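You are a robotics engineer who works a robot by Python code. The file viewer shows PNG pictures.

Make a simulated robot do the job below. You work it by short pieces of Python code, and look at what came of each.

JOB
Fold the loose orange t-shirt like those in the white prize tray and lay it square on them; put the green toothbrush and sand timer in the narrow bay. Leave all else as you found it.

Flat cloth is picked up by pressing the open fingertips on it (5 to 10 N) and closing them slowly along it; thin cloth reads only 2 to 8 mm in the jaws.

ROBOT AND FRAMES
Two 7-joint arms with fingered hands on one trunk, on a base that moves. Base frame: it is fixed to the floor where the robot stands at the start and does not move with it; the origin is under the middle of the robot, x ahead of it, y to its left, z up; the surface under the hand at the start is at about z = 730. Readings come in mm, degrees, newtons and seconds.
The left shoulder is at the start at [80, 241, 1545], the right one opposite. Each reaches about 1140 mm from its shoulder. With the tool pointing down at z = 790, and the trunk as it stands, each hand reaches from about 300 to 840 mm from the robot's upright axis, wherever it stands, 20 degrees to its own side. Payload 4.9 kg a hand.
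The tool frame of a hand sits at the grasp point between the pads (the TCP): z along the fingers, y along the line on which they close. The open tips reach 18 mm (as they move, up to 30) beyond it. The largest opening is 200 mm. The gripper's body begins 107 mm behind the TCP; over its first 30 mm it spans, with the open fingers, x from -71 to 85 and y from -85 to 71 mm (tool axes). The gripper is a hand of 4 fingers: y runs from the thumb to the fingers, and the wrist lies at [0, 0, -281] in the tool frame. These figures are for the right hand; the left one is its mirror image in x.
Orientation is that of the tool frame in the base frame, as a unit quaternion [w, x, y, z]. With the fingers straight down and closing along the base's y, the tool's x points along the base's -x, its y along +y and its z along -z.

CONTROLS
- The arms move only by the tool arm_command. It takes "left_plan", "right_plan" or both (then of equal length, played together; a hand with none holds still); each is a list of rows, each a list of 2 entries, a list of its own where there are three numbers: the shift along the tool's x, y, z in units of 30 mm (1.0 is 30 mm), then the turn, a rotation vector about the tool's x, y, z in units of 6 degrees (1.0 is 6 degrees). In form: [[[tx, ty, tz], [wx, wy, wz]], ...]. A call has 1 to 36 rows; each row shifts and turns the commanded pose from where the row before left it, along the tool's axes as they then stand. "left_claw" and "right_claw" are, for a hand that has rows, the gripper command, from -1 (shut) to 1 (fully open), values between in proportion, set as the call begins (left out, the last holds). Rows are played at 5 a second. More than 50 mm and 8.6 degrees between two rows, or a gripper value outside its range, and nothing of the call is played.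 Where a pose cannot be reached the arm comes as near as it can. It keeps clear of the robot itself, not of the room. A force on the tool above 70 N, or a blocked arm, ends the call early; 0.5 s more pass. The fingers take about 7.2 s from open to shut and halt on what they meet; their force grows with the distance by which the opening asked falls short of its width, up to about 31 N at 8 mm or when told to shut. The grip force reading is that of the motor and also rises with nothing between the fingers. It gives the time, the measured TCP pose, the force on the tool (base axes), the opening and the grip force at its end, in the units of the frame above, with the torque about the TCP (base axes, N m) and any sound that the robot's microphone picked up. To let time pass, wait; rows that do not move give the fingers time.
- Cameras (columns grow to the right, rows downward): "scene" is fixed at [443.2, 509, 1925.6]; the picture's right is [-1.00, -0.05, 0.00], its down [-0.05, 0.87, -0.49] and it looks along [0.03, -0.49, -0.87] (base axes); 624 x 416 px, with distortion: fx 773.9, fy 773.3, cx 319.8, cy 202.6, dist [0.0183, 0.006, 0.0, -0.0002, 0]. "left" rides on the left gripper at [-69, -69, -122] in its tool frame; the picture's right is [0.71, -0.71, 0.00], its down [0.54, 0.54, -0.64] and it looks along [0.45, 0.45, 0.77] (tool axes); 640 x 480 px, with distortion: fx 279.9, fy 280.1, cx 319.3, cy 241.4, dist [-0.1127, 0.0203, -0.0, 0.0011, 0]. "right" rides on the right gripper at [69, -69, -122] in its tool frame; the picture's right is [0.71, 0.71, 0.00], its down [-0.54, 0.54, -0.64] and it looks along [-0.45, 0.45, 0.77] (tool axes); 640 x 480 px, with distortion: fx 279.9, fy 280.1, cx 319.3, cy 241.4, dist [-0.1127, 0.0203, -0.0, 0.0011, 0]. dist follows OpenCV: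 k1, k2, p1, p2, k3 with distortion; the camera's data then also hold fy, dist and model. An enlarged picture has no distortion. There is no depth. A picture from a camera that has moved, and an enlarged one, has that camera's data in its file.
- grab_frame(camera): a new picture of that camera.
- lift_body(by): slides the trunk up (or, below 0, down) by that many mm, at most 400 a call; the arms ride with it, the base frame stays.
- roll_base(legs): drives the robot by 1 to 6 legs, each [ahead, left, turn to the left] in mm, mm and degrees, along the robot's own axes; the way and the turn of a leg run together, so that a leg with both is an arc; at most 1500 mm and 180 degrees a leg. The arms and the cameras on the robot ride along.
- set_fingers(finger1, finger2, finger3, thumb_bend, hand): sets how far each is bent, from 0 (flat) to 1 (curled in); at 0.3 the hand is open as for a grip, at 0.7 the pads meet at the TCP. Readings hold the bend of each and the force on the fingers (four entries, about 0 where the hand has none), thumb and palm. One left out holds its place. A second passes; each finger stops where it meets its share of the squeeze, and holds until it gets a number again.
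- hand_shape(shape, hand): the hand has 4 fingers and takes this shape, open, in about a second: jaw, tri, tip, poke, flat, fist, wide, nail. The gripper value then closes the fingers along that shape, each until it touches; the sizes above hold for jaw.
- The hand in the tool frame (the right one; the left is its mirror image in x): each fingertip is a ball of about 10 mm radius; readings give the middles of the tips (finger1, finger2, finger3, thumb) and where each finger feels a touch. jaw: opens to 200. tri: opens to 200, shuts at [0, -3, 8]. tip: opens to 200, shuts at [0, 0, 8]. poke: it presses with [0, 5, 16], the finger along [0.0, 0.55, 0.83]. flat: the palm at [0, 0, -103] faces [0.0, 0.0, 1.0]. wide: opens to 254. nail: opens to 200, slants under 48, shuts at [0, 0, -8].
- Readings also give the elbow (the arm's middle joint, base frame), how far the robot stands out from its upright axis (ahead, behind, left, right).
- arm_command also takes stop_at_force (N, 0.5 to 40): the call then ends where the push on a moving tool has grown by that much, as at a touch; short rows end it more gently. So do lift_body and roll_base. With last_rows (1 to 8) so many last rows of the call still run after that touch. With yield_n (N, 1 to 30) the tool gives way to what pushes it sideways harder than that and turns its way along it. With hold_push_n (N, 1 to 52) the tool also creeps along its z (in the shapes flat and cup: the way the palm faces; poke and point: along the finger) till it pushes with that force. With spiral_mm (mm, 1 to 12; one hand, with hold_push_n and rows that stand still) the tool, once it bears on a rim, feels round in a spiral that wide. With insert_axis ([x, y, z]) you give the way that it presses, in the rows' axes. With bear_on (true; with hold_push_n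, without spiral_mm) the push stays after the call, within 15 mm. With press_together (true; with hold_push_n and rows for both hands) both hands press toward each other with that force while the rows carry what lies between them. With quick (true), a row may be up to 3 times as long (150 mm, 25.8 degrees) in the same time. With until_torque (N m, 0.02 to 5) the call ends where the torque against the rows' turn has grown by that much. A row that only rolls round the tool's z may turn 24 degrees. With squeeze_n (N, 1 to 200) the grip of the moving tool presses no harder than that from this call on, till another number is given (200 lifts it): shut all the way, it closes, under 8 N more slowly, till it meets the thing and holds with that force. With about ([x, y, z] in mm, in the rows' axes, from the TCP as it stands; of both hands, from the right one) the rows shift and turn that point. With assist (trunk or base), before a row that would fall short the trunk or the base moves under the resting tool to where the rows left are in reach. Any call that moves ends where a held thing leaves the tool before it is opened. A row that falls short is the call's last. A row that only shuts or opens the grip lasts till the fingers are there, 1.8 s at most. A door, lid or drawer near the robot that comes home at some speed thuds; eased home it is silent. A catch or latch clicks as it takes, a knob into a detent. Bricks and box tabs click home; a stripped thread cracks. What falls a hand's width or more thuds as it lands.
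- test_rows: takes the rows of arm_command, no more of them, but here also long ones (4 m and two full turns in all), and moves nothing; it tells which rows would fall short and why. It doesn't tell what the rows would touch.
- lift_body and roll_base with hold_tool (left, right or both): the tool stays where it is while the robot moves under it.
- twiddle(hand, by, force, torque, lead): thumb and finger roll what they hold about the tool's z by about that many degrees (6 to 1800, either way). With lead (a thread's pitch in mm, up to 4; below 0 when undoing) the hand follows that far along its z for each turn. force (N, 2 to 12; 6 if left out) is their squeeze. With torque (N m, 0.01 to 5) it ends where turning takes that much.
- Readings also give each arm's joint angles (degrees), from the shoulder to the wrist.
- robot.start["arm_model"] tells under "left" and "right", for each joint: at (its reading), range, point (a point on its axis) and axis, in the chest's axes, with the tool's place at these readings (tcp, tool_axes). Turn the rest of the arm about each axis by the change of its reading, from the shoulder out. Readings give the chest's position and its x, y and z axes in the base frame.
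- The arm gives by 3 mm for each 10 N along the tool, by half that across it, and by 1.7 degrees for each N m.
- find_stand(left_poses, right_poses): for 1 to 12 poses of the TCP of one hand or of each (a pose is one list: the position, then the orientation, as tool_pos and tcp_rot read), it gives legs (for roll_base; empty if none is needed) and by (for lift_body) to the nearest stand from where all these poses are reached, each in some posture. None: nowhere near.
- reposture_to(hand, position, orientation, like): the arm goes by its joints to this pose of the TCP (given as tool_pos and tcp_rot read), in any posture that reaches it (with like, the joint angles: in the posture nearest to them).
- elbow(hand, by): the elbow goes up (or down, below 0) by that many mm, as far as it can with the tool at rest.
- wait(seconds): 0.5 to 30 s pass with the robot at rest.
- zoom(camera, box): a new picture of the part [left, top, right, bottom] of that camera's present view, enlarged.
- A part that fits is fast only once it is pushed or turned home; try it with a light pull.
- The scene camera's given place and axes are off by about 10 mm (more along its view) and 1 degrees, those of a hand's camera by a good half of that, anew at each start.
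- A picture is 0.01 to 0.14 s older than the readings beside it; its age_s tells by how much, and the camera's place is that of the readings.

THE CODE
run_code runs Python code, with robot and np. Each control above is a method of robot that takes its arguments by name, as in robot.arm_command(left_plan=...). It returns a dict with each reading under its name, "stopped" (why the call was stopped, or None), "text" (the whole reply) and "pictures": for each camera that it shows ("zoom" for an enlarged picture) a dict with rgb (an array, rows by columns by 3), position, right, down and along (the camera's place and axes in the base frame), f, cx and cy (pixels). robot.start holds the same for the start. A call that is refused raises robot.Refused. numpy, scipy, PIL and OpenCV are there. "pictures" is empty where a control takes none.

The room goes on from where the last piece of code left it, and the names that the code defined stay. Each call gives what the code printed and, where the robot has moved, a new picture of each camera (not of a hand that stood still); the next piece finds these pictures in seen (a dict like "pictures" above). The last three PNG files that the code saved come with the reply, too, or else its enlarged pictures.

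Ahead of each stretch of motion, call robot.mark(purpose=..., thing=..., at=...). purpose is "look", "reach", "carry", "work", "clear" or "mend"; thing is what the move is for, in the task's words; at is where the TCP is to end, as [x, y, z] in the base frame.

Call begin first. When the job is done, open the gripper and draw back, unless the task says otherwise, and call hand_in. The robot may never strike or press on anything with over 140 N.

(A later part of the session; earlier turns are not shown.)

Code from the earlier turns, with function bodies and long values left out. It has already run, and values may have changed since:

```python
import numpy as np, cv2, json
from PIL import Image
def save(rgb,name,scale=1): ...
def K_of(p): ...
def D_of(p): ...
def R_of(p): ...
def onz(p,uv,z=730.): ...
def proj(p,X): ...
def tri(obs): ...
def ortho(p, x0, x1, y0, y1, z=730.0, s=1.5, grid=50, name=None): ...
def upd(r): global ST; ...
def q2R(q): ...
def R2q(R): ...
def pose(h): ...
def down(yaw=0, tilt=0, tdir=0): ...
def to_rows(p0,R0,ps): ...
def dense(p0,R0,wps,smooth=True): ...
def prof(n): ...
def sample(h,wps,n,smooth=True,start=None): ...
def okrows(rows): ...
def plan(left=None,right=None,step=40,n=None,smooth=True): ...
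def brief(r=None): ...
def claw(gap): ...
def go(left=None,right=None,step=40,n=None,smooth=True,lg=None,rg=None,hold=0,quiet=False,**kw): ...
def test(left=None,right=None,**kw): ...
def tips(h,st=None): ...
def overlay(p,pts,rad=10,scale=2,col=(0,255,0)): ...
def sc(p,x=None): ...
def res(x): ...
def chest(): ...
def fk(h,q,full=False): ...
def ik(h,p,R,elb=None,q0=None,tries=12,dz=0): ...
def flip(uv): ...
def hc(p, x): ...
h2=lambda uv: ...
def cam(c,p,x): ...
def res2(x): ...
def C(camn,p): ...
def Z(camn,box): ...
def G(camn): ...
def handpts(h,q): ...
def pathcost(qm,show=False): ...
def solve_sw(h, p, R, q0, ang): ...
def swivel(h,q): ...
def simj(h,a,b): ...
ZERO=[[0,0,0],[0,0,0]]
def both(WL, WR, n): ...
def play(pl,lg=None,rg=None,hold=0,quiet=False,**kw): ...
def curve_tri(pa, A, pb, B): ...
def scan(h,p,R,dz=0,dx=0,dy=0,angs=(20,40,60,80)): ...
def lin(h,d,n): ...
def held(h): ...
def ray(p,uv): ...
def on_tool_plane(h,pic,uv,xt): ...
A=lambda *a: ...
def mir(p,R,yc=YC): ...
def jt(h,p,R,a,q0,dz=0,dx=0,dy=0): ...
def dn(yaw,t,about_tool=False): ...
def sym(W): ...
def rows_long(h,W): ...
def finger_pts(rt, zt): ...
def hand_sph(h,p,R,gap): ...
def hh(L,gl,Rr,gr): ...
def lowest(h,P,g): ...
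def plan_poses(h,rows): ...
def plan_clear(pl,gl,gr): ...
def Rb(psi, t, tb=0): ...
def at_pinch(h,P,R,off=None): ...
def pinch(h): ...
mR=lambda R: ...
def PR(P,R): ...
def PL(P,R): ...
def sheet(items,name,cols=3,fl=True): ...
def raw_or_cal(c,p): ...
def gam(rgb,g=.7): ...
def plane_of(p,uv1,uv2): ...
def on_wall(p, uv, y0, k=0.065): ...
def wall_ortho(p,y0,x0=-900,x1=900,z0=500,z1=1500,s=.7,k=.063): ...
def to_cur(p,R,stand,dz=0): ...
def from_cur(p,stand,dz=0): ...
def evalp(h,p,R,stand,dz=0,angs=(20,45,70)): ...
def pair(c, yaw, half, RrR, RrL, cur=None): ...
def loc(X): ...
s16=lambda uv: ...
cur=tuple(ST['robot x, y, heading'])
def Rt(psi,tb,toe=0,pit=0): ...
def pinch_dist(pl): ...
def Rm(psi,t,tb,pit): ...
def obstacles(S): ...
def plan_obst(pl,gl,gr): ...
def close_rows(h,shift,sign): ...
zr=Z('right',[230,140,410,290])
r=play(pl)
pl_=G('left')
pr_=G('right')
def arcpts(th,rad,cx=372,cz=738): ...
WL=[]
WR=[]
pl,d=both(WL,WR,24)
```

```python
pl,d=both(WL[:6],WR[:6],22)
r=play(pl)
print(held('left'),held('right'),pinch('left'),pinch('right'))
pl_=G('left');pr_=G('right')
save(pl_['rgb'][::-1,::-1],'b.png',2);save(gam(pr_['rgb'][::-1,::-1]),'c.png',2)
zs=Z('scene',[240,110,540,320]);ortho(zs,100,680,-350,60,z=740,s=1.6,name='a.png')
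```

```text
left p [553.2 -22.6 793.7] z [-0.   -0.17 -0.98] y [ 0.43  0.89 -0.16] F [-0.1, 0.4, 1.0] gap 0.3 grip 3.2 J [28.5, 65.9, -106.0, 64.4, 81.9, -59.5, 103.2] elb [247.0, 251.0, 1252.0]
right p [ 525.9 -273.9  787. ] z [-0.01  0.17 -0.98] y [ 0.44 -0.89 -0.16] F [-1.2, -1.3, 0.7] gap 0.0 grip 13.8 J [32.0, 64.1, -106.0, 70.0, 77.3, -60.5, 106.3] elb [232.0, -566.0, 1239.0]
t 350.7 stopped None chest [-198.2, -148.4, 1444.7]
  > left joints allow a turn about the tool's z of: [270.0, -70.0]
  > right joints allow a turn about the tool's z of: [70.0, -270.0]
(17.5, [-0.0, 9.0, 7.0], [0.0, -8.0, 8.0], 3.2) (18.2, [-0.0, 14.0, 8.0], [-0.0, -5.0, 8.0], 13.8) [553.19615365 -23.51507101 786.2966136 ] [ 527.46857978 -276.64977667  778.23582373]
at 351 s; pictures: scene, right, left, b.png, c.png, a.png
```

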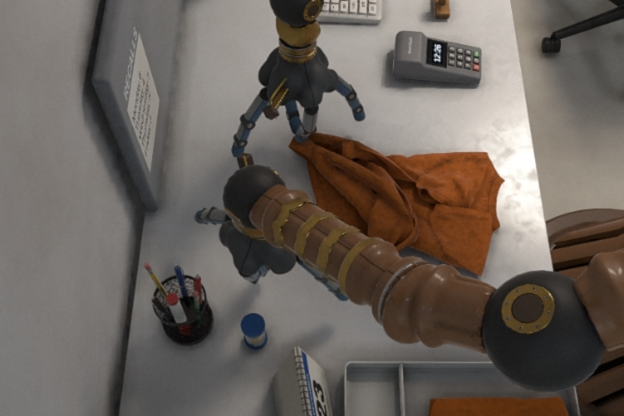

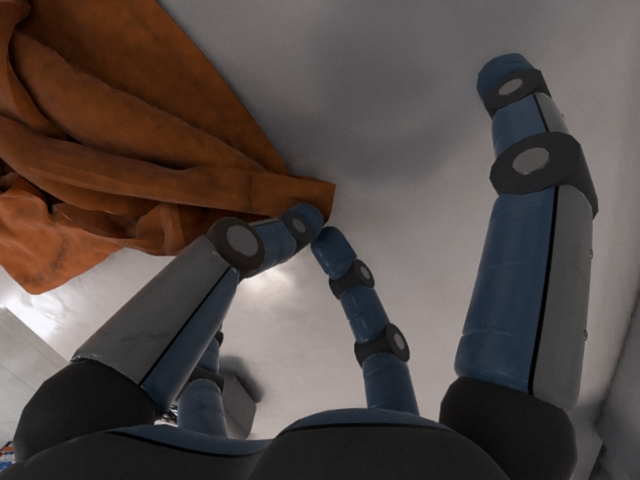

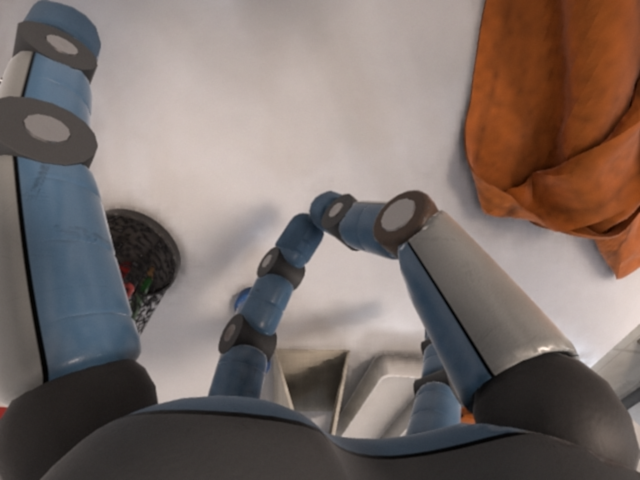

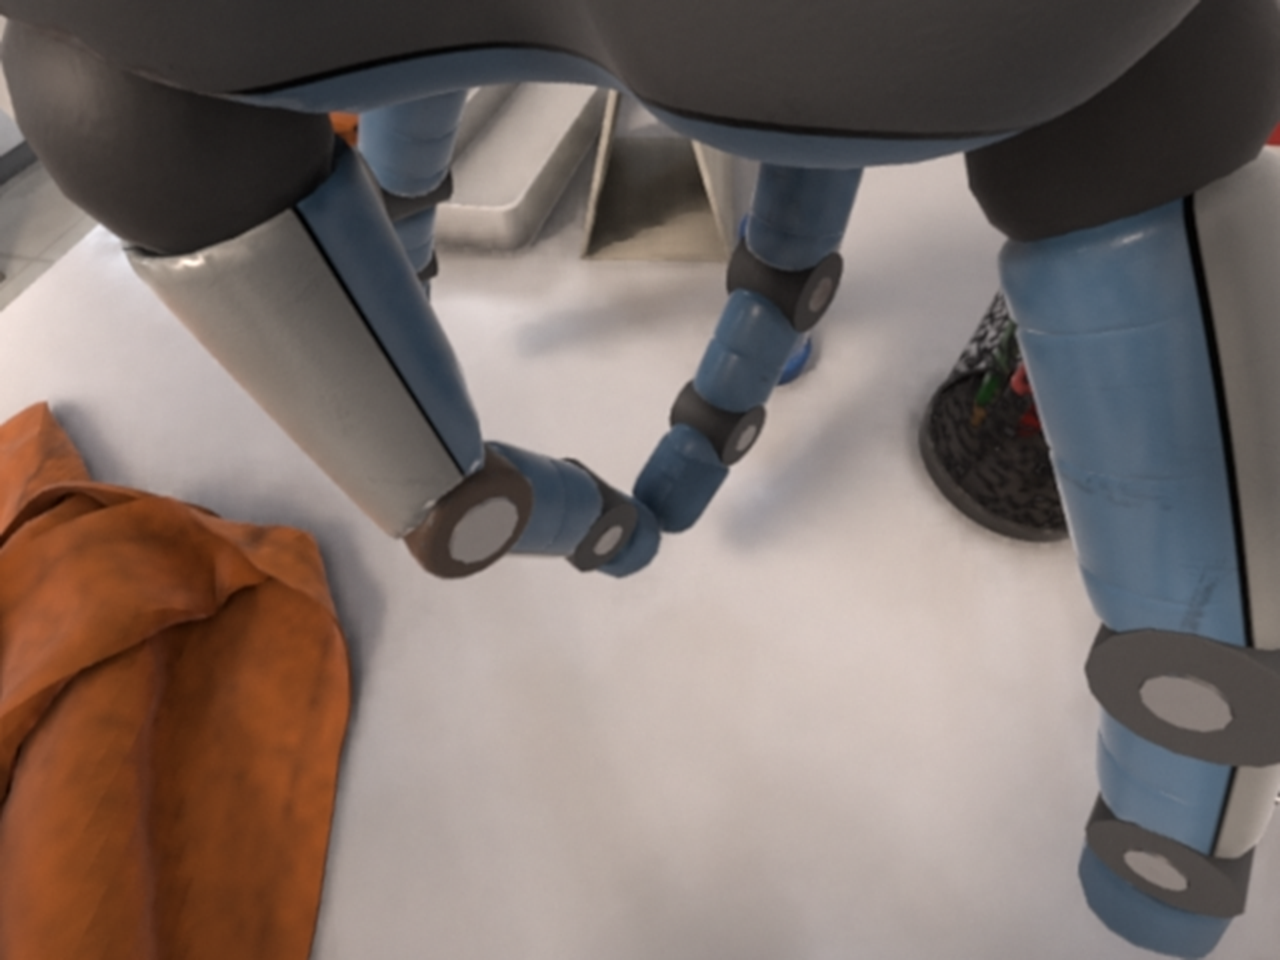

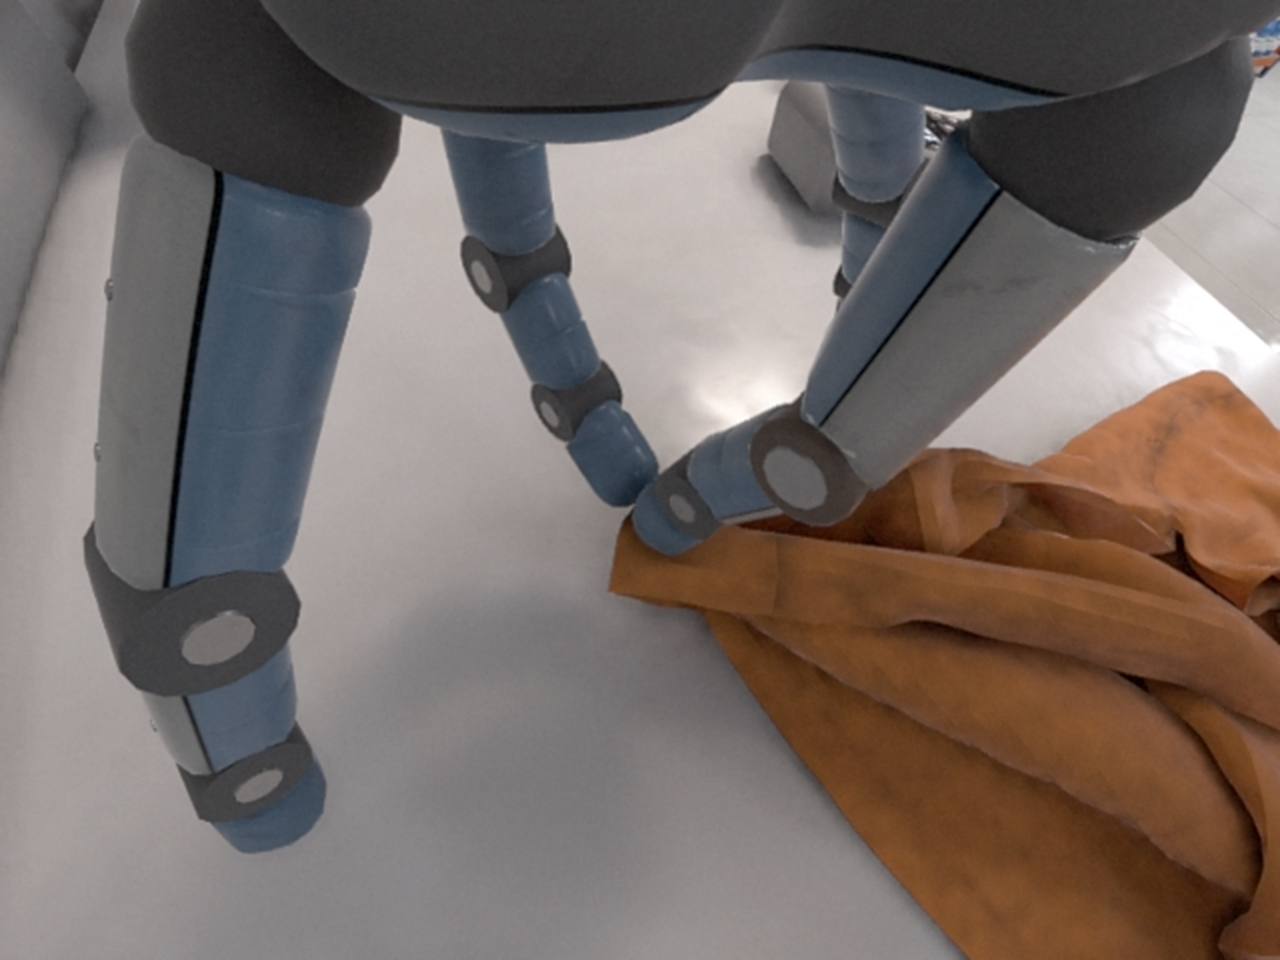

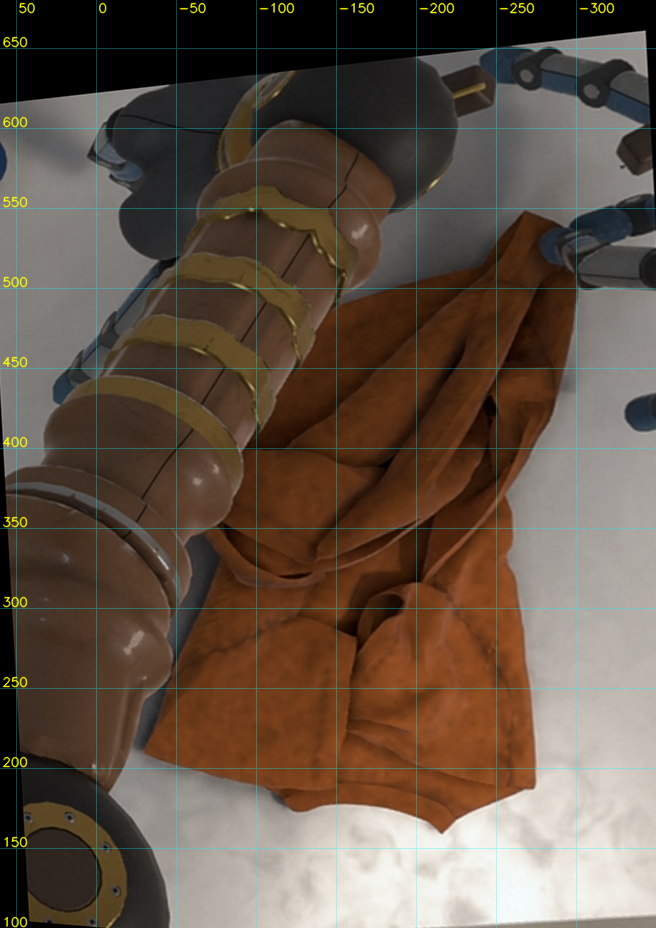

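```python
zl=Z('left',[440,0,640,300]);save(gam(zl['rgb'][::-1,::-1],.8),'a.png',1.8)
zr=Z('right',[0,0,360,320]);save(gam(zr['rgb'][::-1,::-1]),'b.png',1.8)
a=ortho(pl_,150,600,-330,40,z=745,s=2,grid=50);b=ortho(pr_,150,600,-330,40,z=745,s=2,grid=50);Image.fromarray(np.hstack([gam(a,.8),gam(b)])).save('c.png')
```

```text
at 351 s; pictures: a.png, b.png, c.png
```

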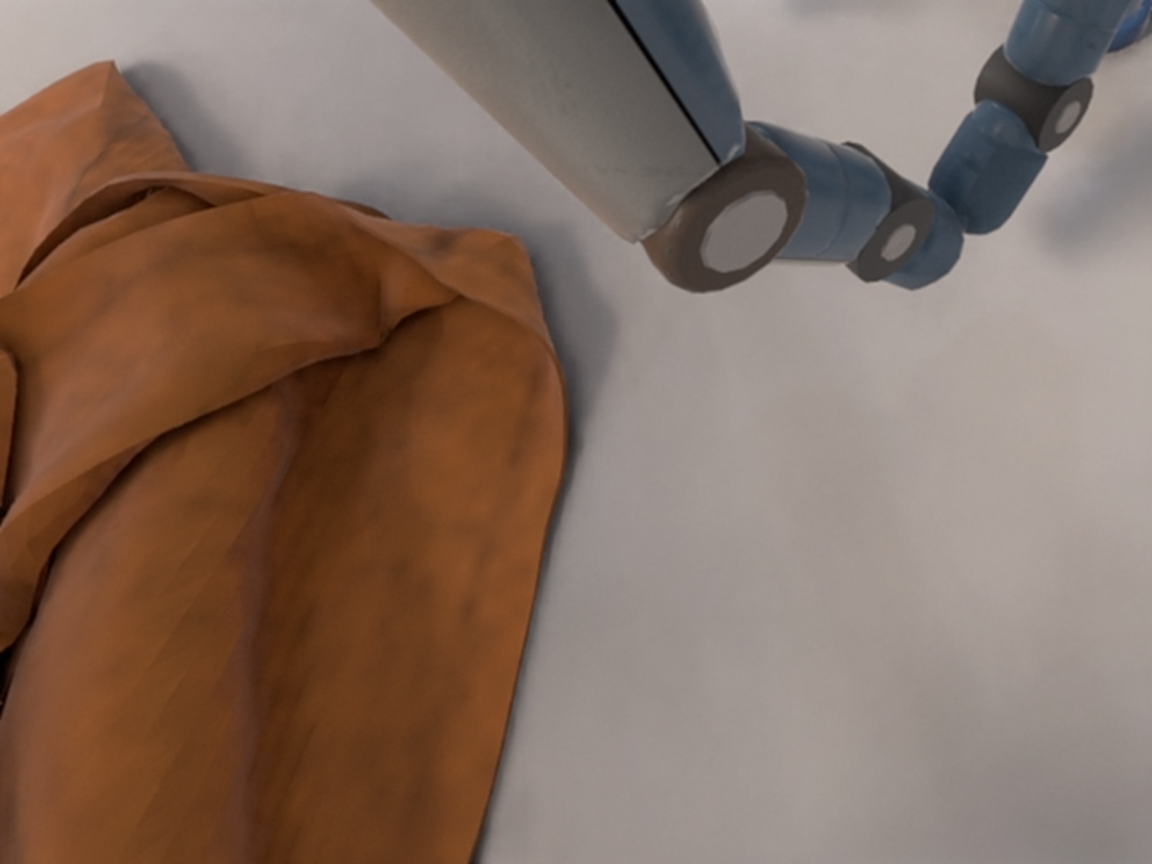

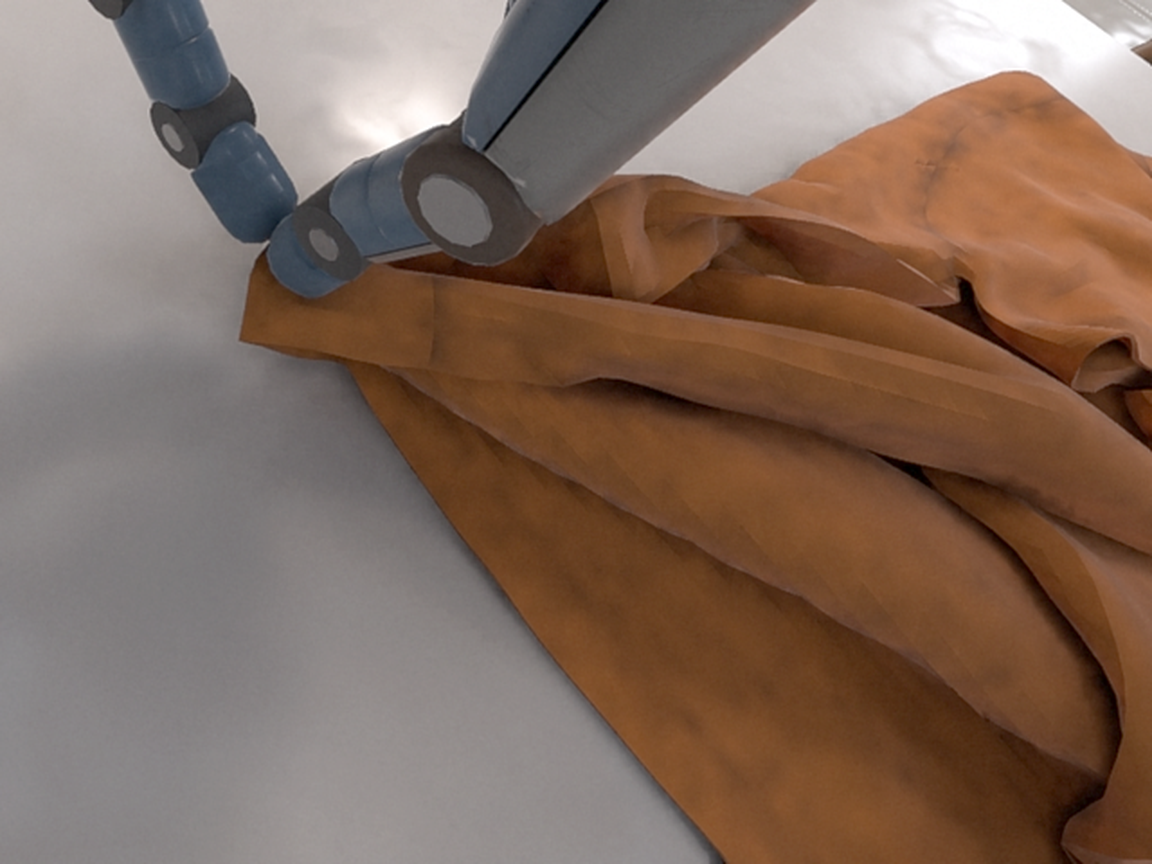

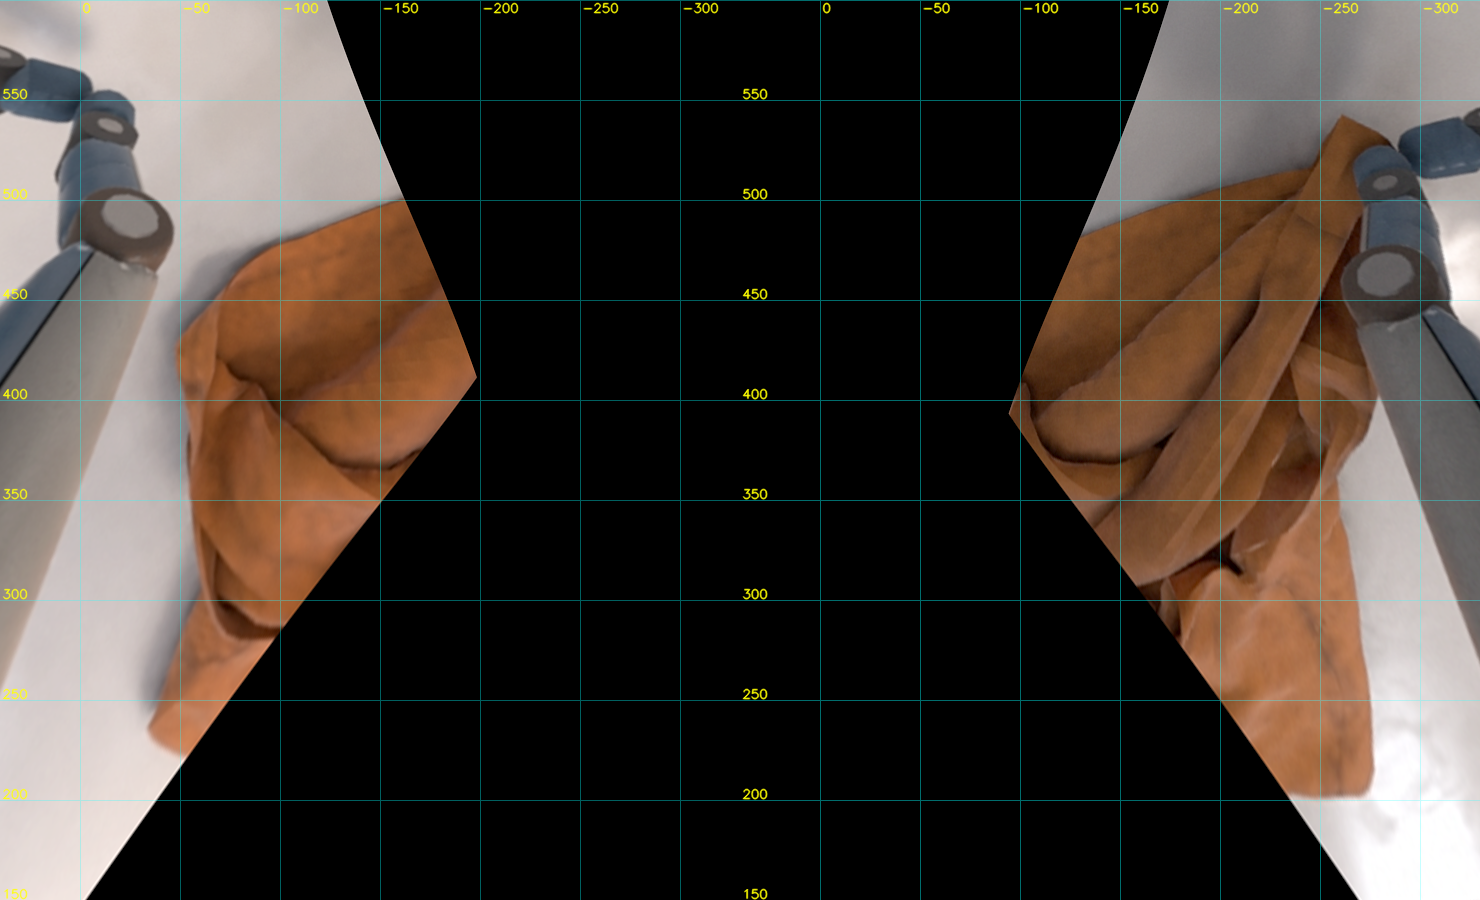

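```python
robot.mark(purpose='mend',thing='left hem corner of the orange t-shirt',at=[400,-55,760])
T=[(A(490,-25,835),mR(Rb(32,0,10))),(A(410,-35,850),mR(Rb(38,0,12)))]
pl=plan(T,None,40,8,True)
print(min(plan_clear(pl,34,0)),plan_obst(pl,34,0),robot.test_rows(**pl)['text'].split('\n')[0])
r=play(pl,lg=34)
pl_=G('left')
save(gam(pl_['rgb'][::-1,::-1],.8),'b.png',2)
zs=Z('scene',[270,110,530,300]);ortho(zs,100,600,-350,60,z=745,s=1.9,name='a.png')
zl=Z('left',[230,40,520,260]);save(gam(zl['rgb'][::-1,::-1],.8),'c.png',1.8)
```

```text
(69, 's-', 'cam') {'left': {'tray': 76, 'timer': 42, 'pens': 50, 'back': 61, 'table': 46}} every row is in reach
left p [410.  -34.5 849.8] z [ 0.01 -0.21 -0.98] y [ 0.61  0.77 -0.16] F [0.6, 1.0, -0.4] gap 34.6 grip 0.0 J [43.2, 71.4, -115.1, 99.2, 71.6, -58.7, 114.2] elb [204.0, 352.0, 1286.0]
right p [ 526.  -273.8  787.2] z [-0.    0.17 -0.98] y [ 0.44 -0.88 -0.16] F [-0.7, -1.1, 1.1] gap 0.0 grip 13.9 J [32.0, 64.1, -106.0, 69.9, 77.4, -60.4, 106.2] elb [232.0, -565.0, 1239.0]
t 352.8 stopped None chest [-198.9, -148.0, 1444.8]
  > left joints allow a turn about the tool's z of: [290.0, -90.0]
at 353 s; pictures: scene, left, b.png, a.png, c.png
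```

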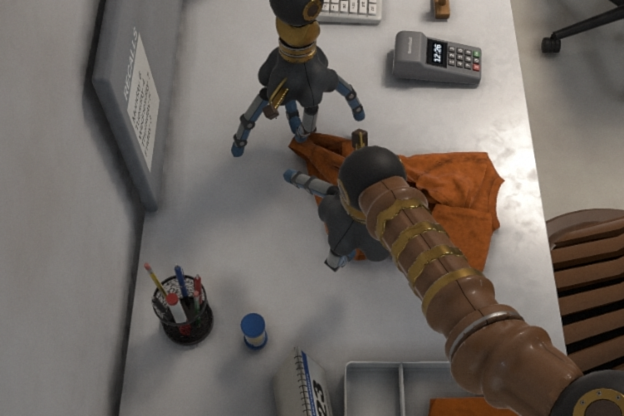

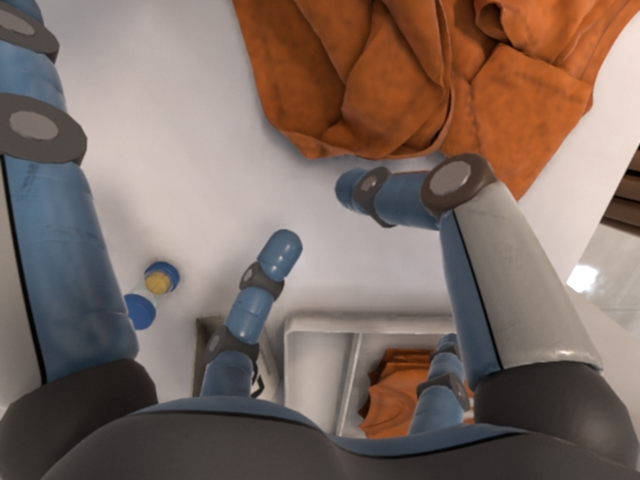

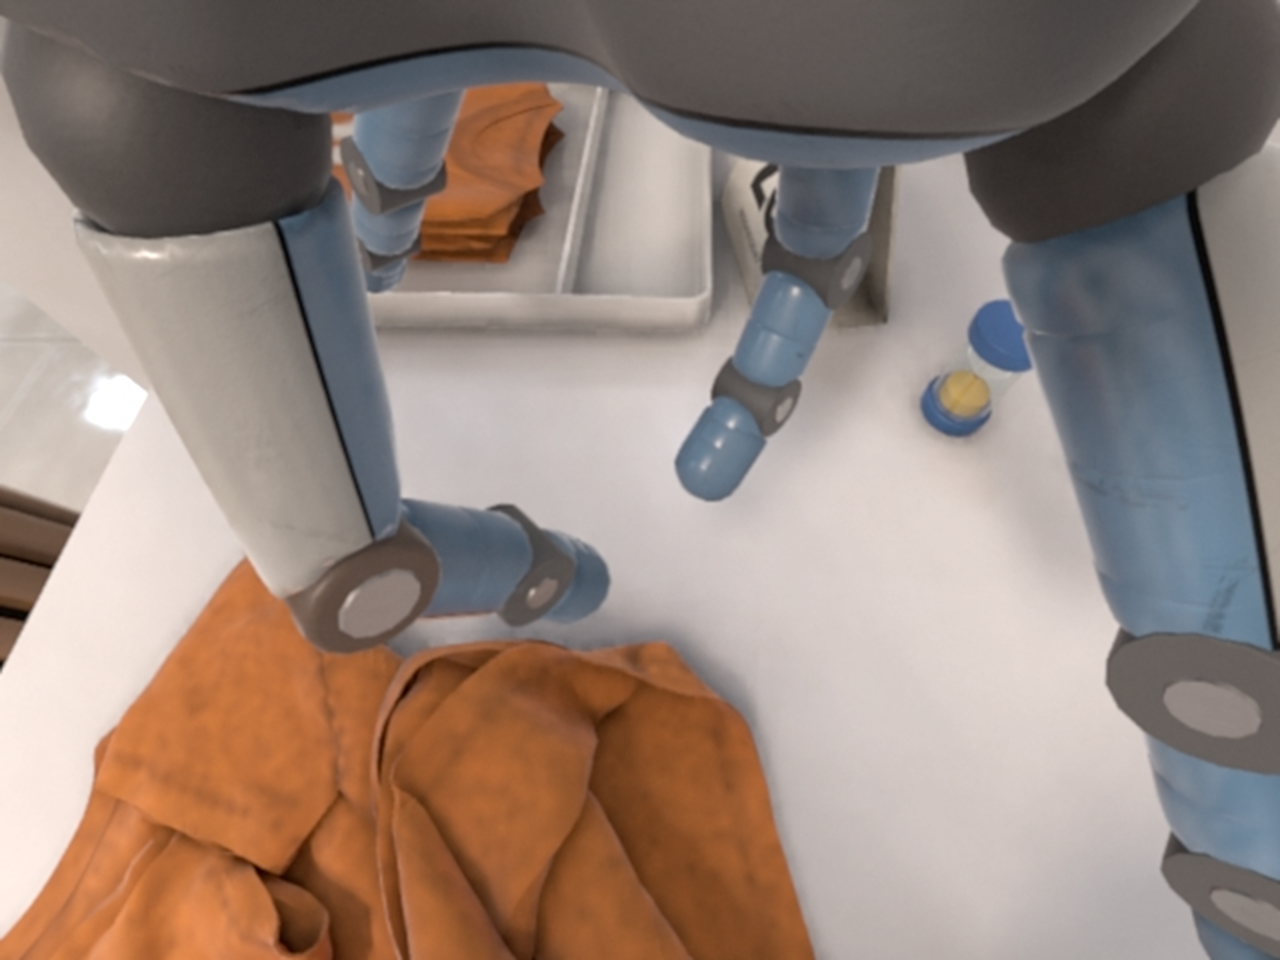

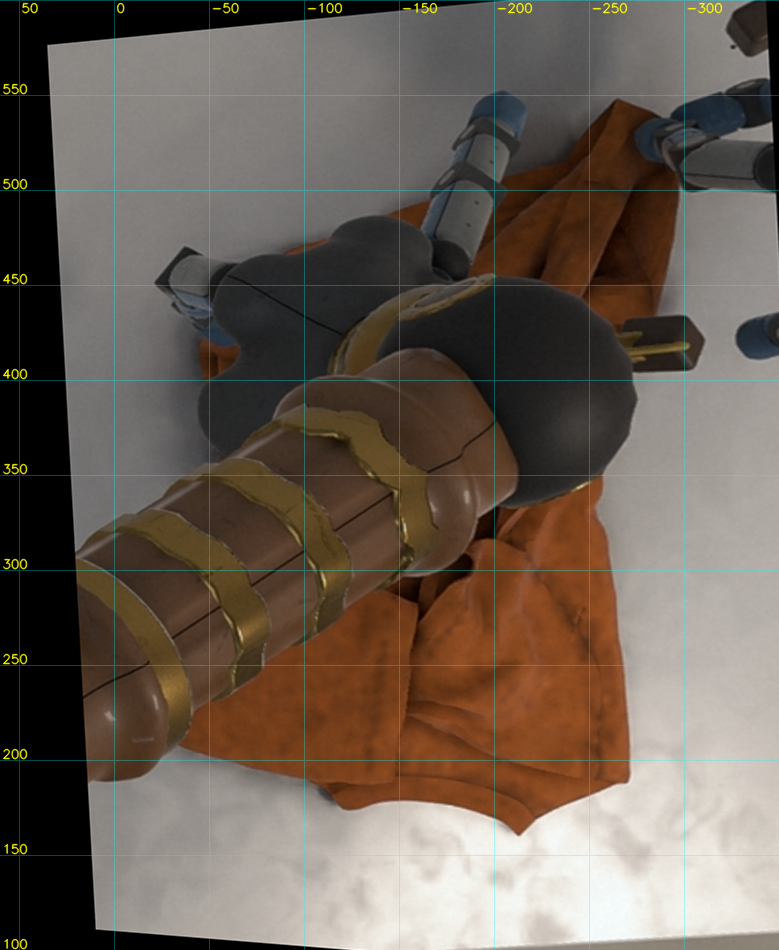

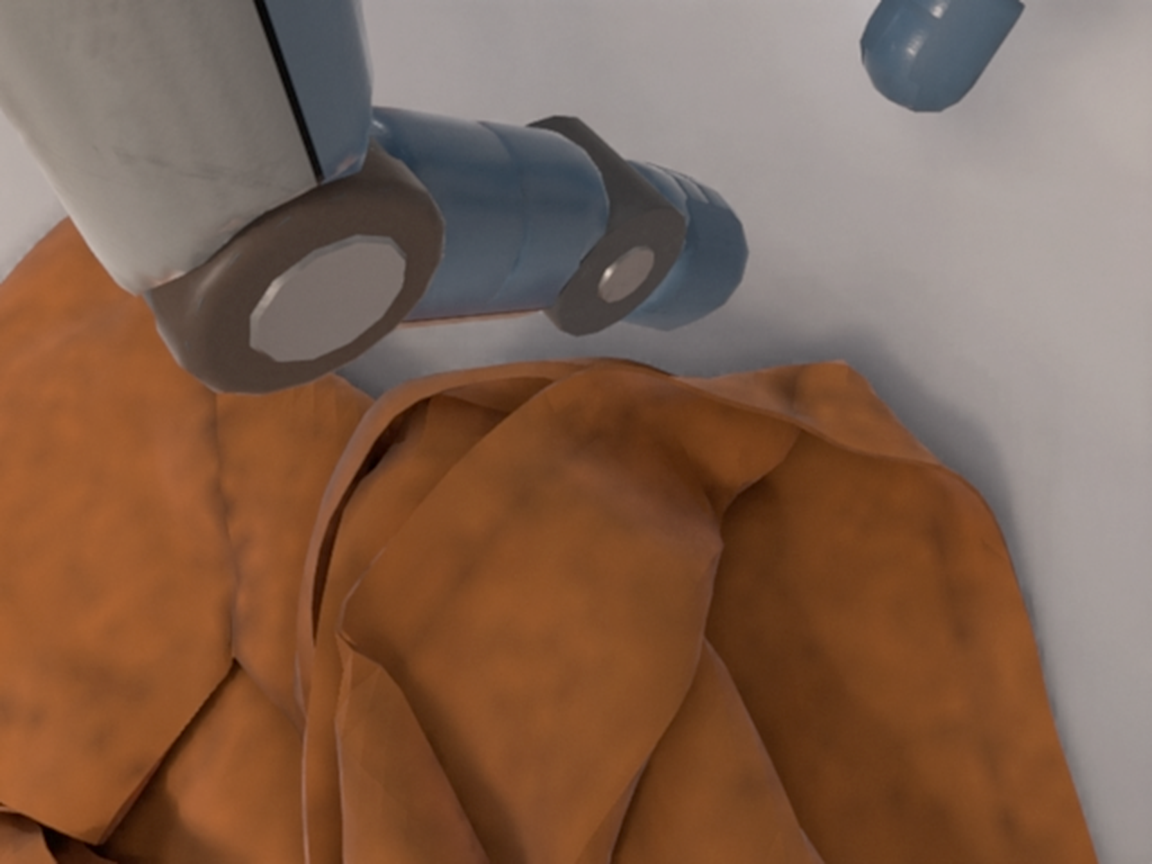

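```python
fz=lambda uv,s=1.8:((640*s-uv[0])/s-.5,(480*s-uv[1])/s-.5)
print(zl['position'])
for z in(735,745,755,765):
    print(z,[onz(zl,fz(u),z)[0].round().tolist() for u in((797,425),(797,372),(845,363),(950,470),(700,385),(600,360),(720,540))])
zl2=Z('left',[280,130,380,200]);save(gam(zl2['rgb'][::-1,::-1],.8),'a.png',1.8)
zs2=Z('scene',[335,235,400,275]);save(gam(zs2['rgb'],.6),'b.png',1.6)
```

```text
[420.18101254 -94.15702505 986.45480975]
735 [[411.0, -63.0, 735.0], [410.0, -50.0, 735.0], [421.0, -47.0, 735.0], [449.0, -68.0, 735.0], [386.0, -56.0, 735.0], [360.0, -53.0, 735.0], [397.0, -90.0, 735.0]]
745 [[412.0, -64.0, 745.0], [410.0, -52.0, 745.0], [421.0, -49.0, 745.0], [447.0, -70.0, 745.0], [388.0, -58.0, 745.0], [363.0, -55.0, 745.0], [398.0, -90.0, 745.0]]
755 [[412.0, -65.0, 755.0], [411.0, -54.0, 755.0], [421.0, -51.0, 755.0], [446.0, -71.0, 755.0], [389.0, -59.0, 755.0], [365.0, -56.0, 755.0], [398.0, -90.0, 755.0]]
765 [[412.0, -66.0, 765.0], [411.0, -56.0, 765.0], [421.0, -52.0, 765.0], [445.0, -72.0, 765.0], [390.0, -61.0, 765.0], [367.0, -58.0, 765.0], [399.0, -90.0, 765.0]]
at 353 s; pictures: a.png, b.png
```

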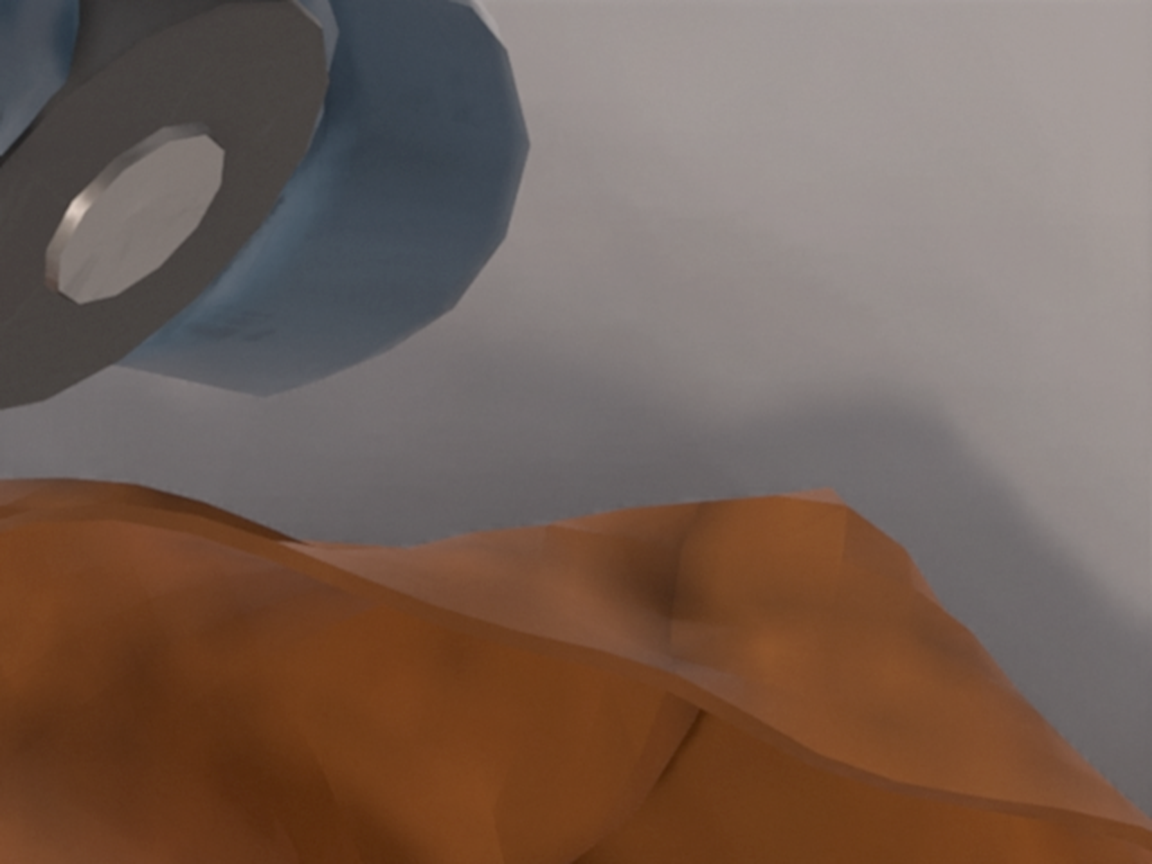

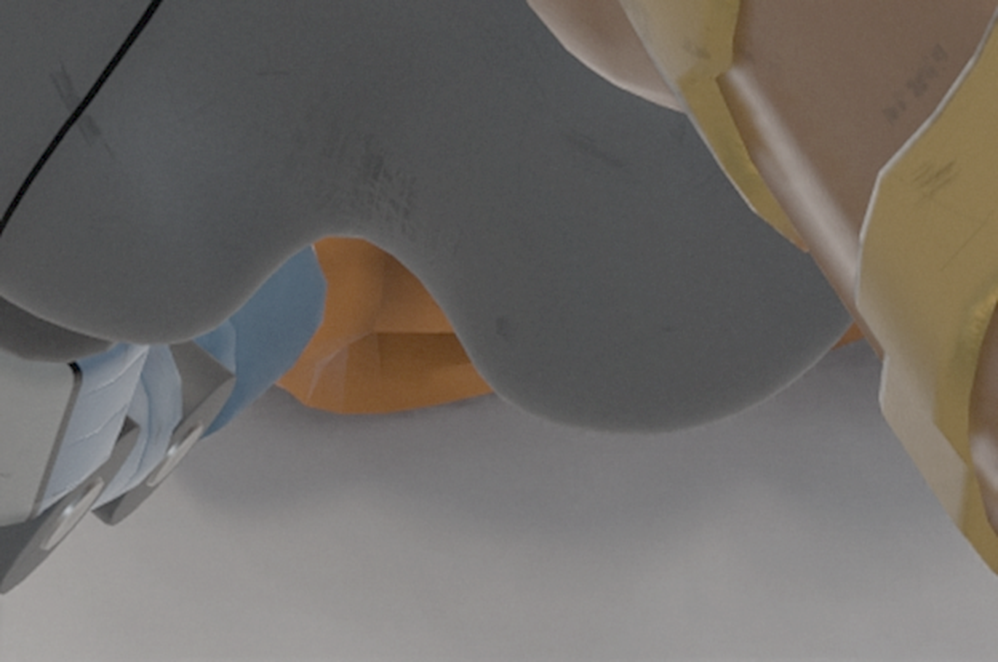

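```python
RLb=mR(Rb(10,3))
T=[(A(424,-56,800),mR(Rb(16,5))),(A(424,-58,775),RLb),(A(424,-58,753),RLb)]
pl=plan(T,None,40,9,True)
print(min(plan_clear(pl,30,0)),plan_obst(pl,30,0),robot.test_rows(**pl)['text'].split('\n')[0])
r=play(pl,lg=29)
pl_=G('left')
zl=Z('left',[230,130,420,290]);save(gam(zl['rgb'][::-1,::-1],.8),'c.png',1.8)
```

```text
(66, 'cam', 'cam') {'left': {'table': 2}} every row is in reach
left p [423.8 -57.8 753.1] z [-0.01 -0.05 -1.  ] y [ 0.18  0.98 -0.05] F [-0.3, 1.3, 1.6] gap 28.8 grip 0.1 J [31.9, 63.3, -114.8, 83.6, 65.3, -62.7, 142.7] elb [226.0, 268.0, 1228.0]
right p [ 526.1 -274.1  787.1] z [-0.    0.17 -0.98] y [ 0.44 -0.88 -0.16] F [-0.7, -0.9, 1.1] gap 0.0 grip 13.7 J [32.0, 64.1, -106.0, 70.0, 77.3, -60.5, 106.3] elb [232.0, -566.0, 1239.0]
t 355.1 stopped None chest [-198.6, -148.5, 1444.3]
  > left joints allow a turn about the tool's z of: [320.0, -60.0]
at 355 s; pictures: scene, left, c.png
```

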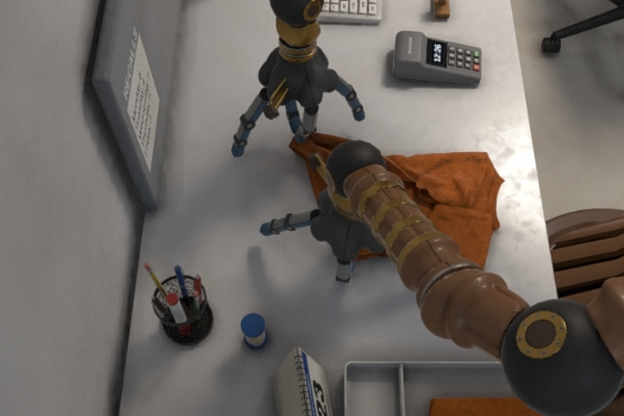

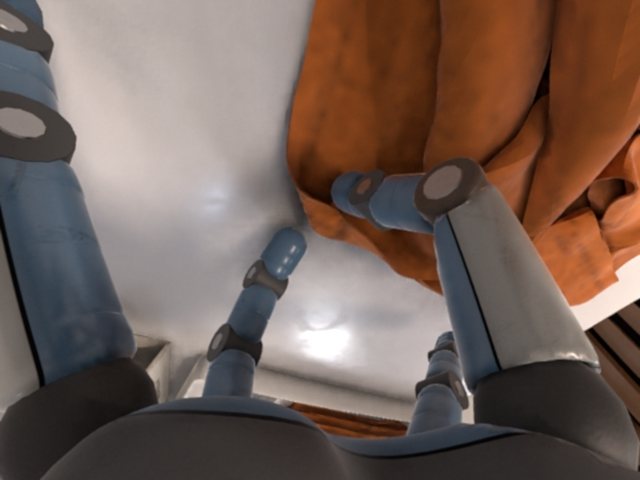

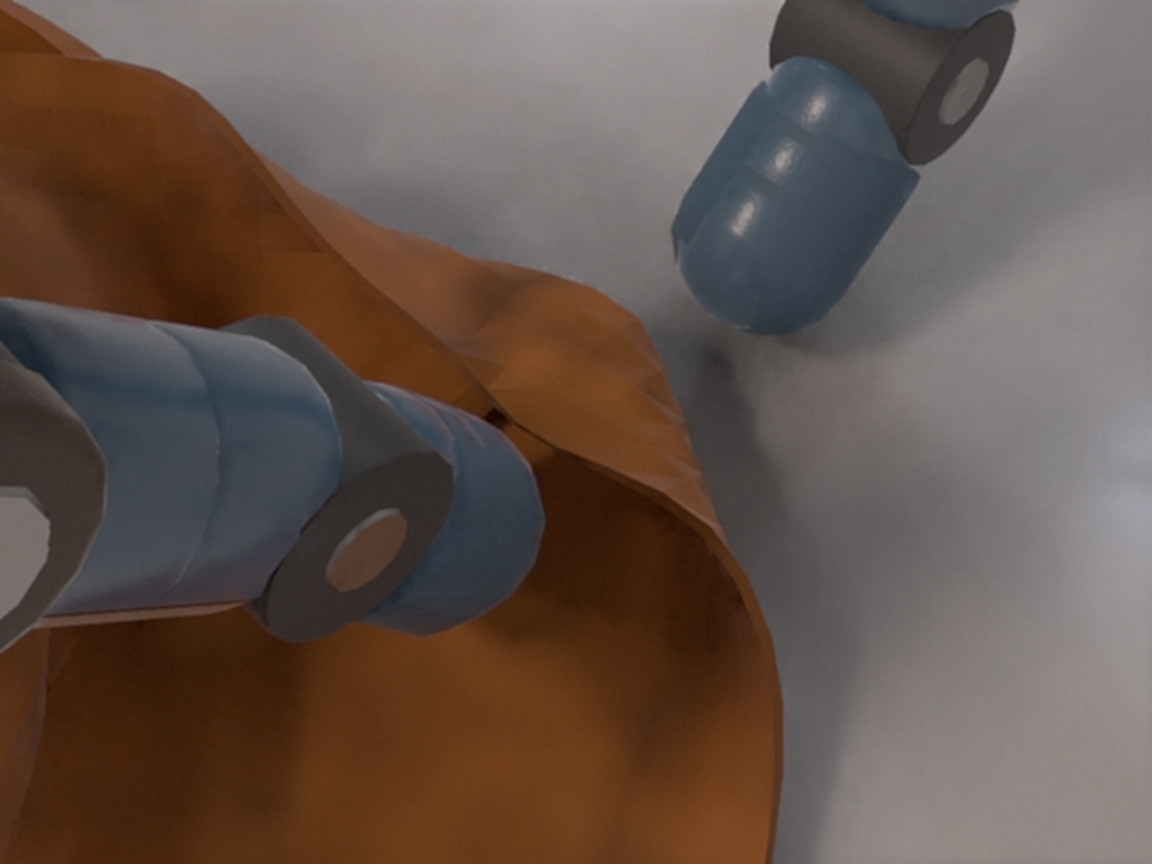

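```python
import inspect
brief()
print(held('left'),held('right'))
s=G('scene');l=G('left');r_=G('right')
ortho(s,50,700,-450,200,z=735,s=1.5,name='o.png')
save(np.rot90(l['rgb'],2),'l.png',1.5);save(np.rot90(r_['rgb'],2),'r.png',1.5)
print(tips('left').round(),tips('right').round())
```

```text
left p [423.8 -57.8 753.1] z [-0.01 -0.05 -1.  ] y [ 0.18  0.98 -0.05] F [-0.3, 1.3, 1.6] gap 28.8 grip 0.1 J [31.9, 63.3, -114.8, 83.6, 65.3, -62.7, 142.7] elb [226.0, 268.0, 1228.0]
right p [ 526.1 -274.1  787.1] z [-0.    0.17 -0.98] y [ 0.44 -0.88 -0.16] F [-0.7, -0.9, 1.1] gap 0.0 grip 13.7 J [32.0, 64.1, -106.0, 70.0, 77.3, -60.5, 106.3] elb [232.0, -566.0, 1239.0]
t 355.1 stopped None chest [-198.6, -148.5, 1444.3]
(47.6, [-0.0, 24.0, 7.0], [0.0, -24.0, 8.0], 0.1) (18.2, [-0.0, 14.0, 8.0], [-0.0, -5.0, 8.0], 13.7)
[[567. -83. 765.]
 [428. -35. 745.]
 [281. -32. 765.]
 [420. -81. 746.]] [[ 630. -222.  788.]
 [ 532. -285.  777.]
 [ 422. -322.  772.]
 [ 524. -269.  779.]]
at 355 s; pictures: o.png, l.png, r.png
```

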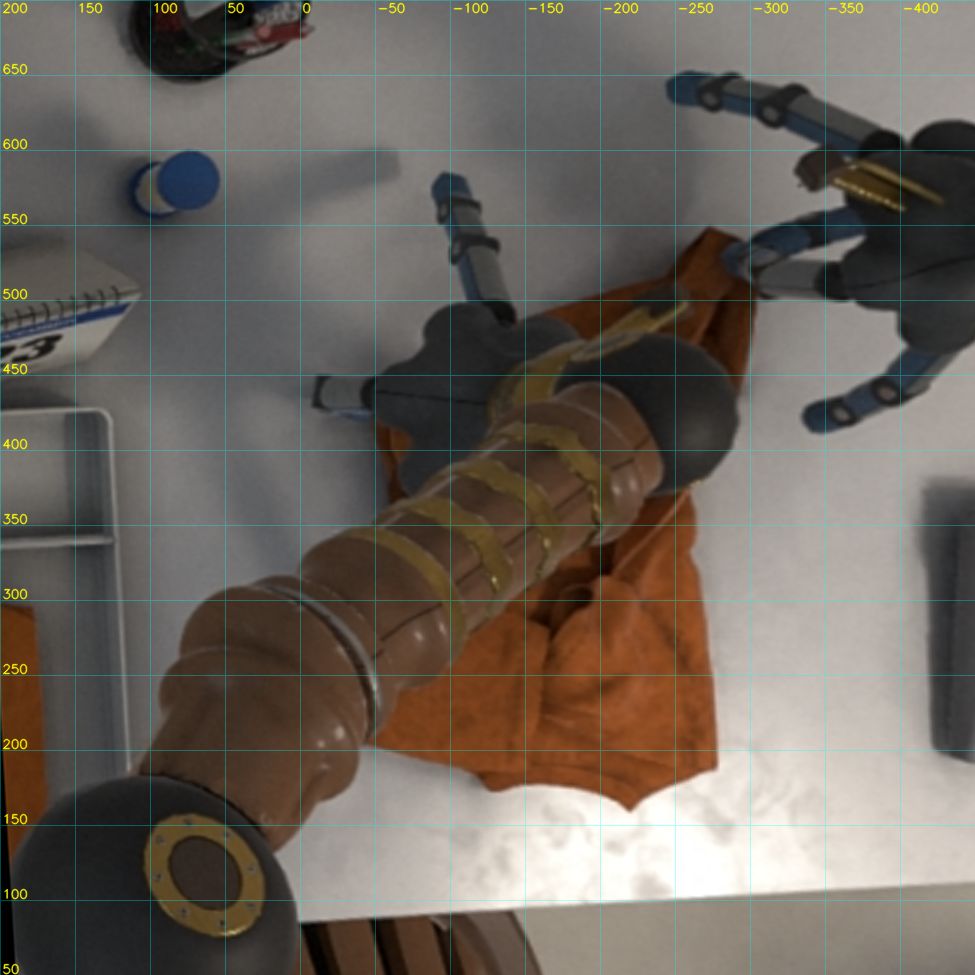

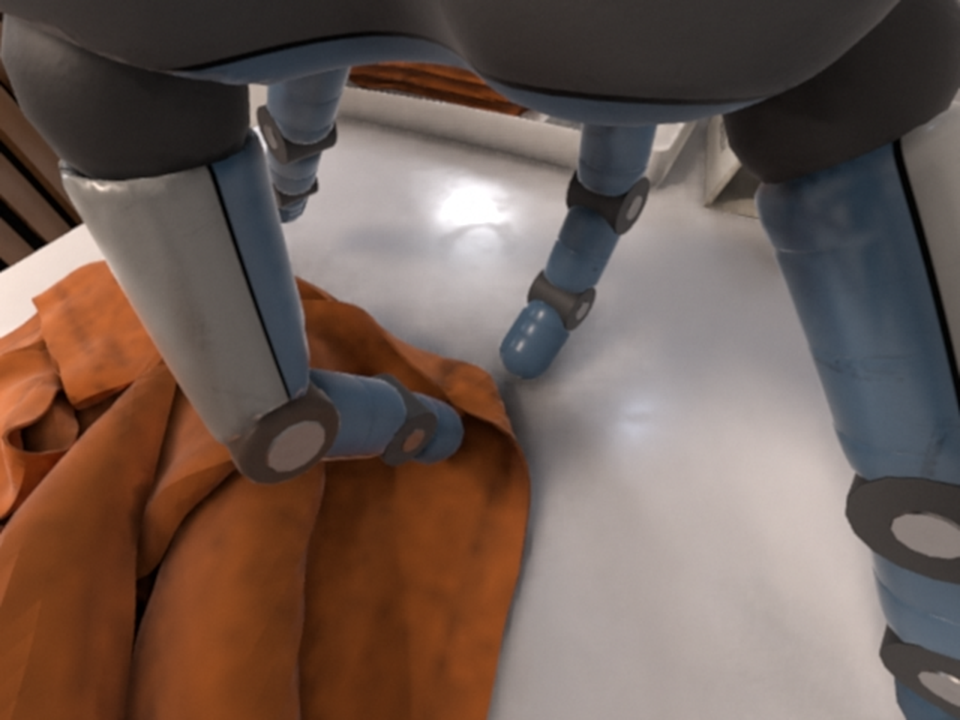

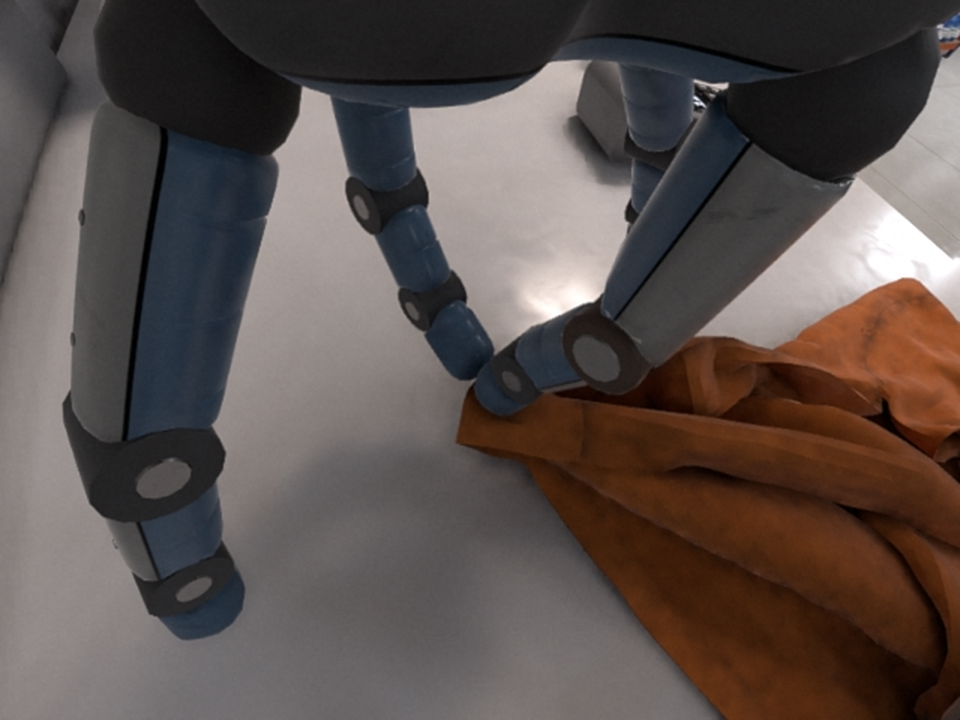

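```python
robot.mark(purpose='mend',thing='orange t-shirt hem',at=pose('left')[0].round().tolist())
r=upd(robot.arm_command(left_plan=[ZERO]*8,left_claw=-1,squeeze_n=14))
brief(r);print(held('left'),held('right'))
l=G('left');save(np.rot90(l['rgb'],2),'l.png',1.5)
```

```text
left p [423.7 -58.  753.1] z [-0.01 -0.05 -1.  ] y [ 0.18  0.98 -0.05] F [-0.3, 0.7, 0.7] gap 0.0 grip 14.5 J [31.9, 63.3, -114.8, 83.6, 65.2, -62.7, 142.7] elb [226.0, 268.0, 1228.0]
right p [ 526.  -274.1  787.1] z [-0.    0.17 -0.98] y [ 0.44 -0.88 -0.16] F [-0.8, -0.9, 1.1] gap 0.0 grip 13.7 J [32.0, 64.1, -106.0, 70.0, 77.3, -60.5, 106.2] elb [232.0, -566.0, 1239.0]
t 358.6 stopped None chest [-198.6, -148.5, 1444.3]
  > left joints allow a turn about the tool's z of: [320.0, -60.0]
(18.0, [-0.0, 6.0, 11.0], [-0.0, -12.0, 12.0], 14.5) (18.2, [-0.0, 14.0, 8.0], [-0.0, -5.0, 8.0], 13.7)
at 359 s; pictures: scene, left, l.png
```

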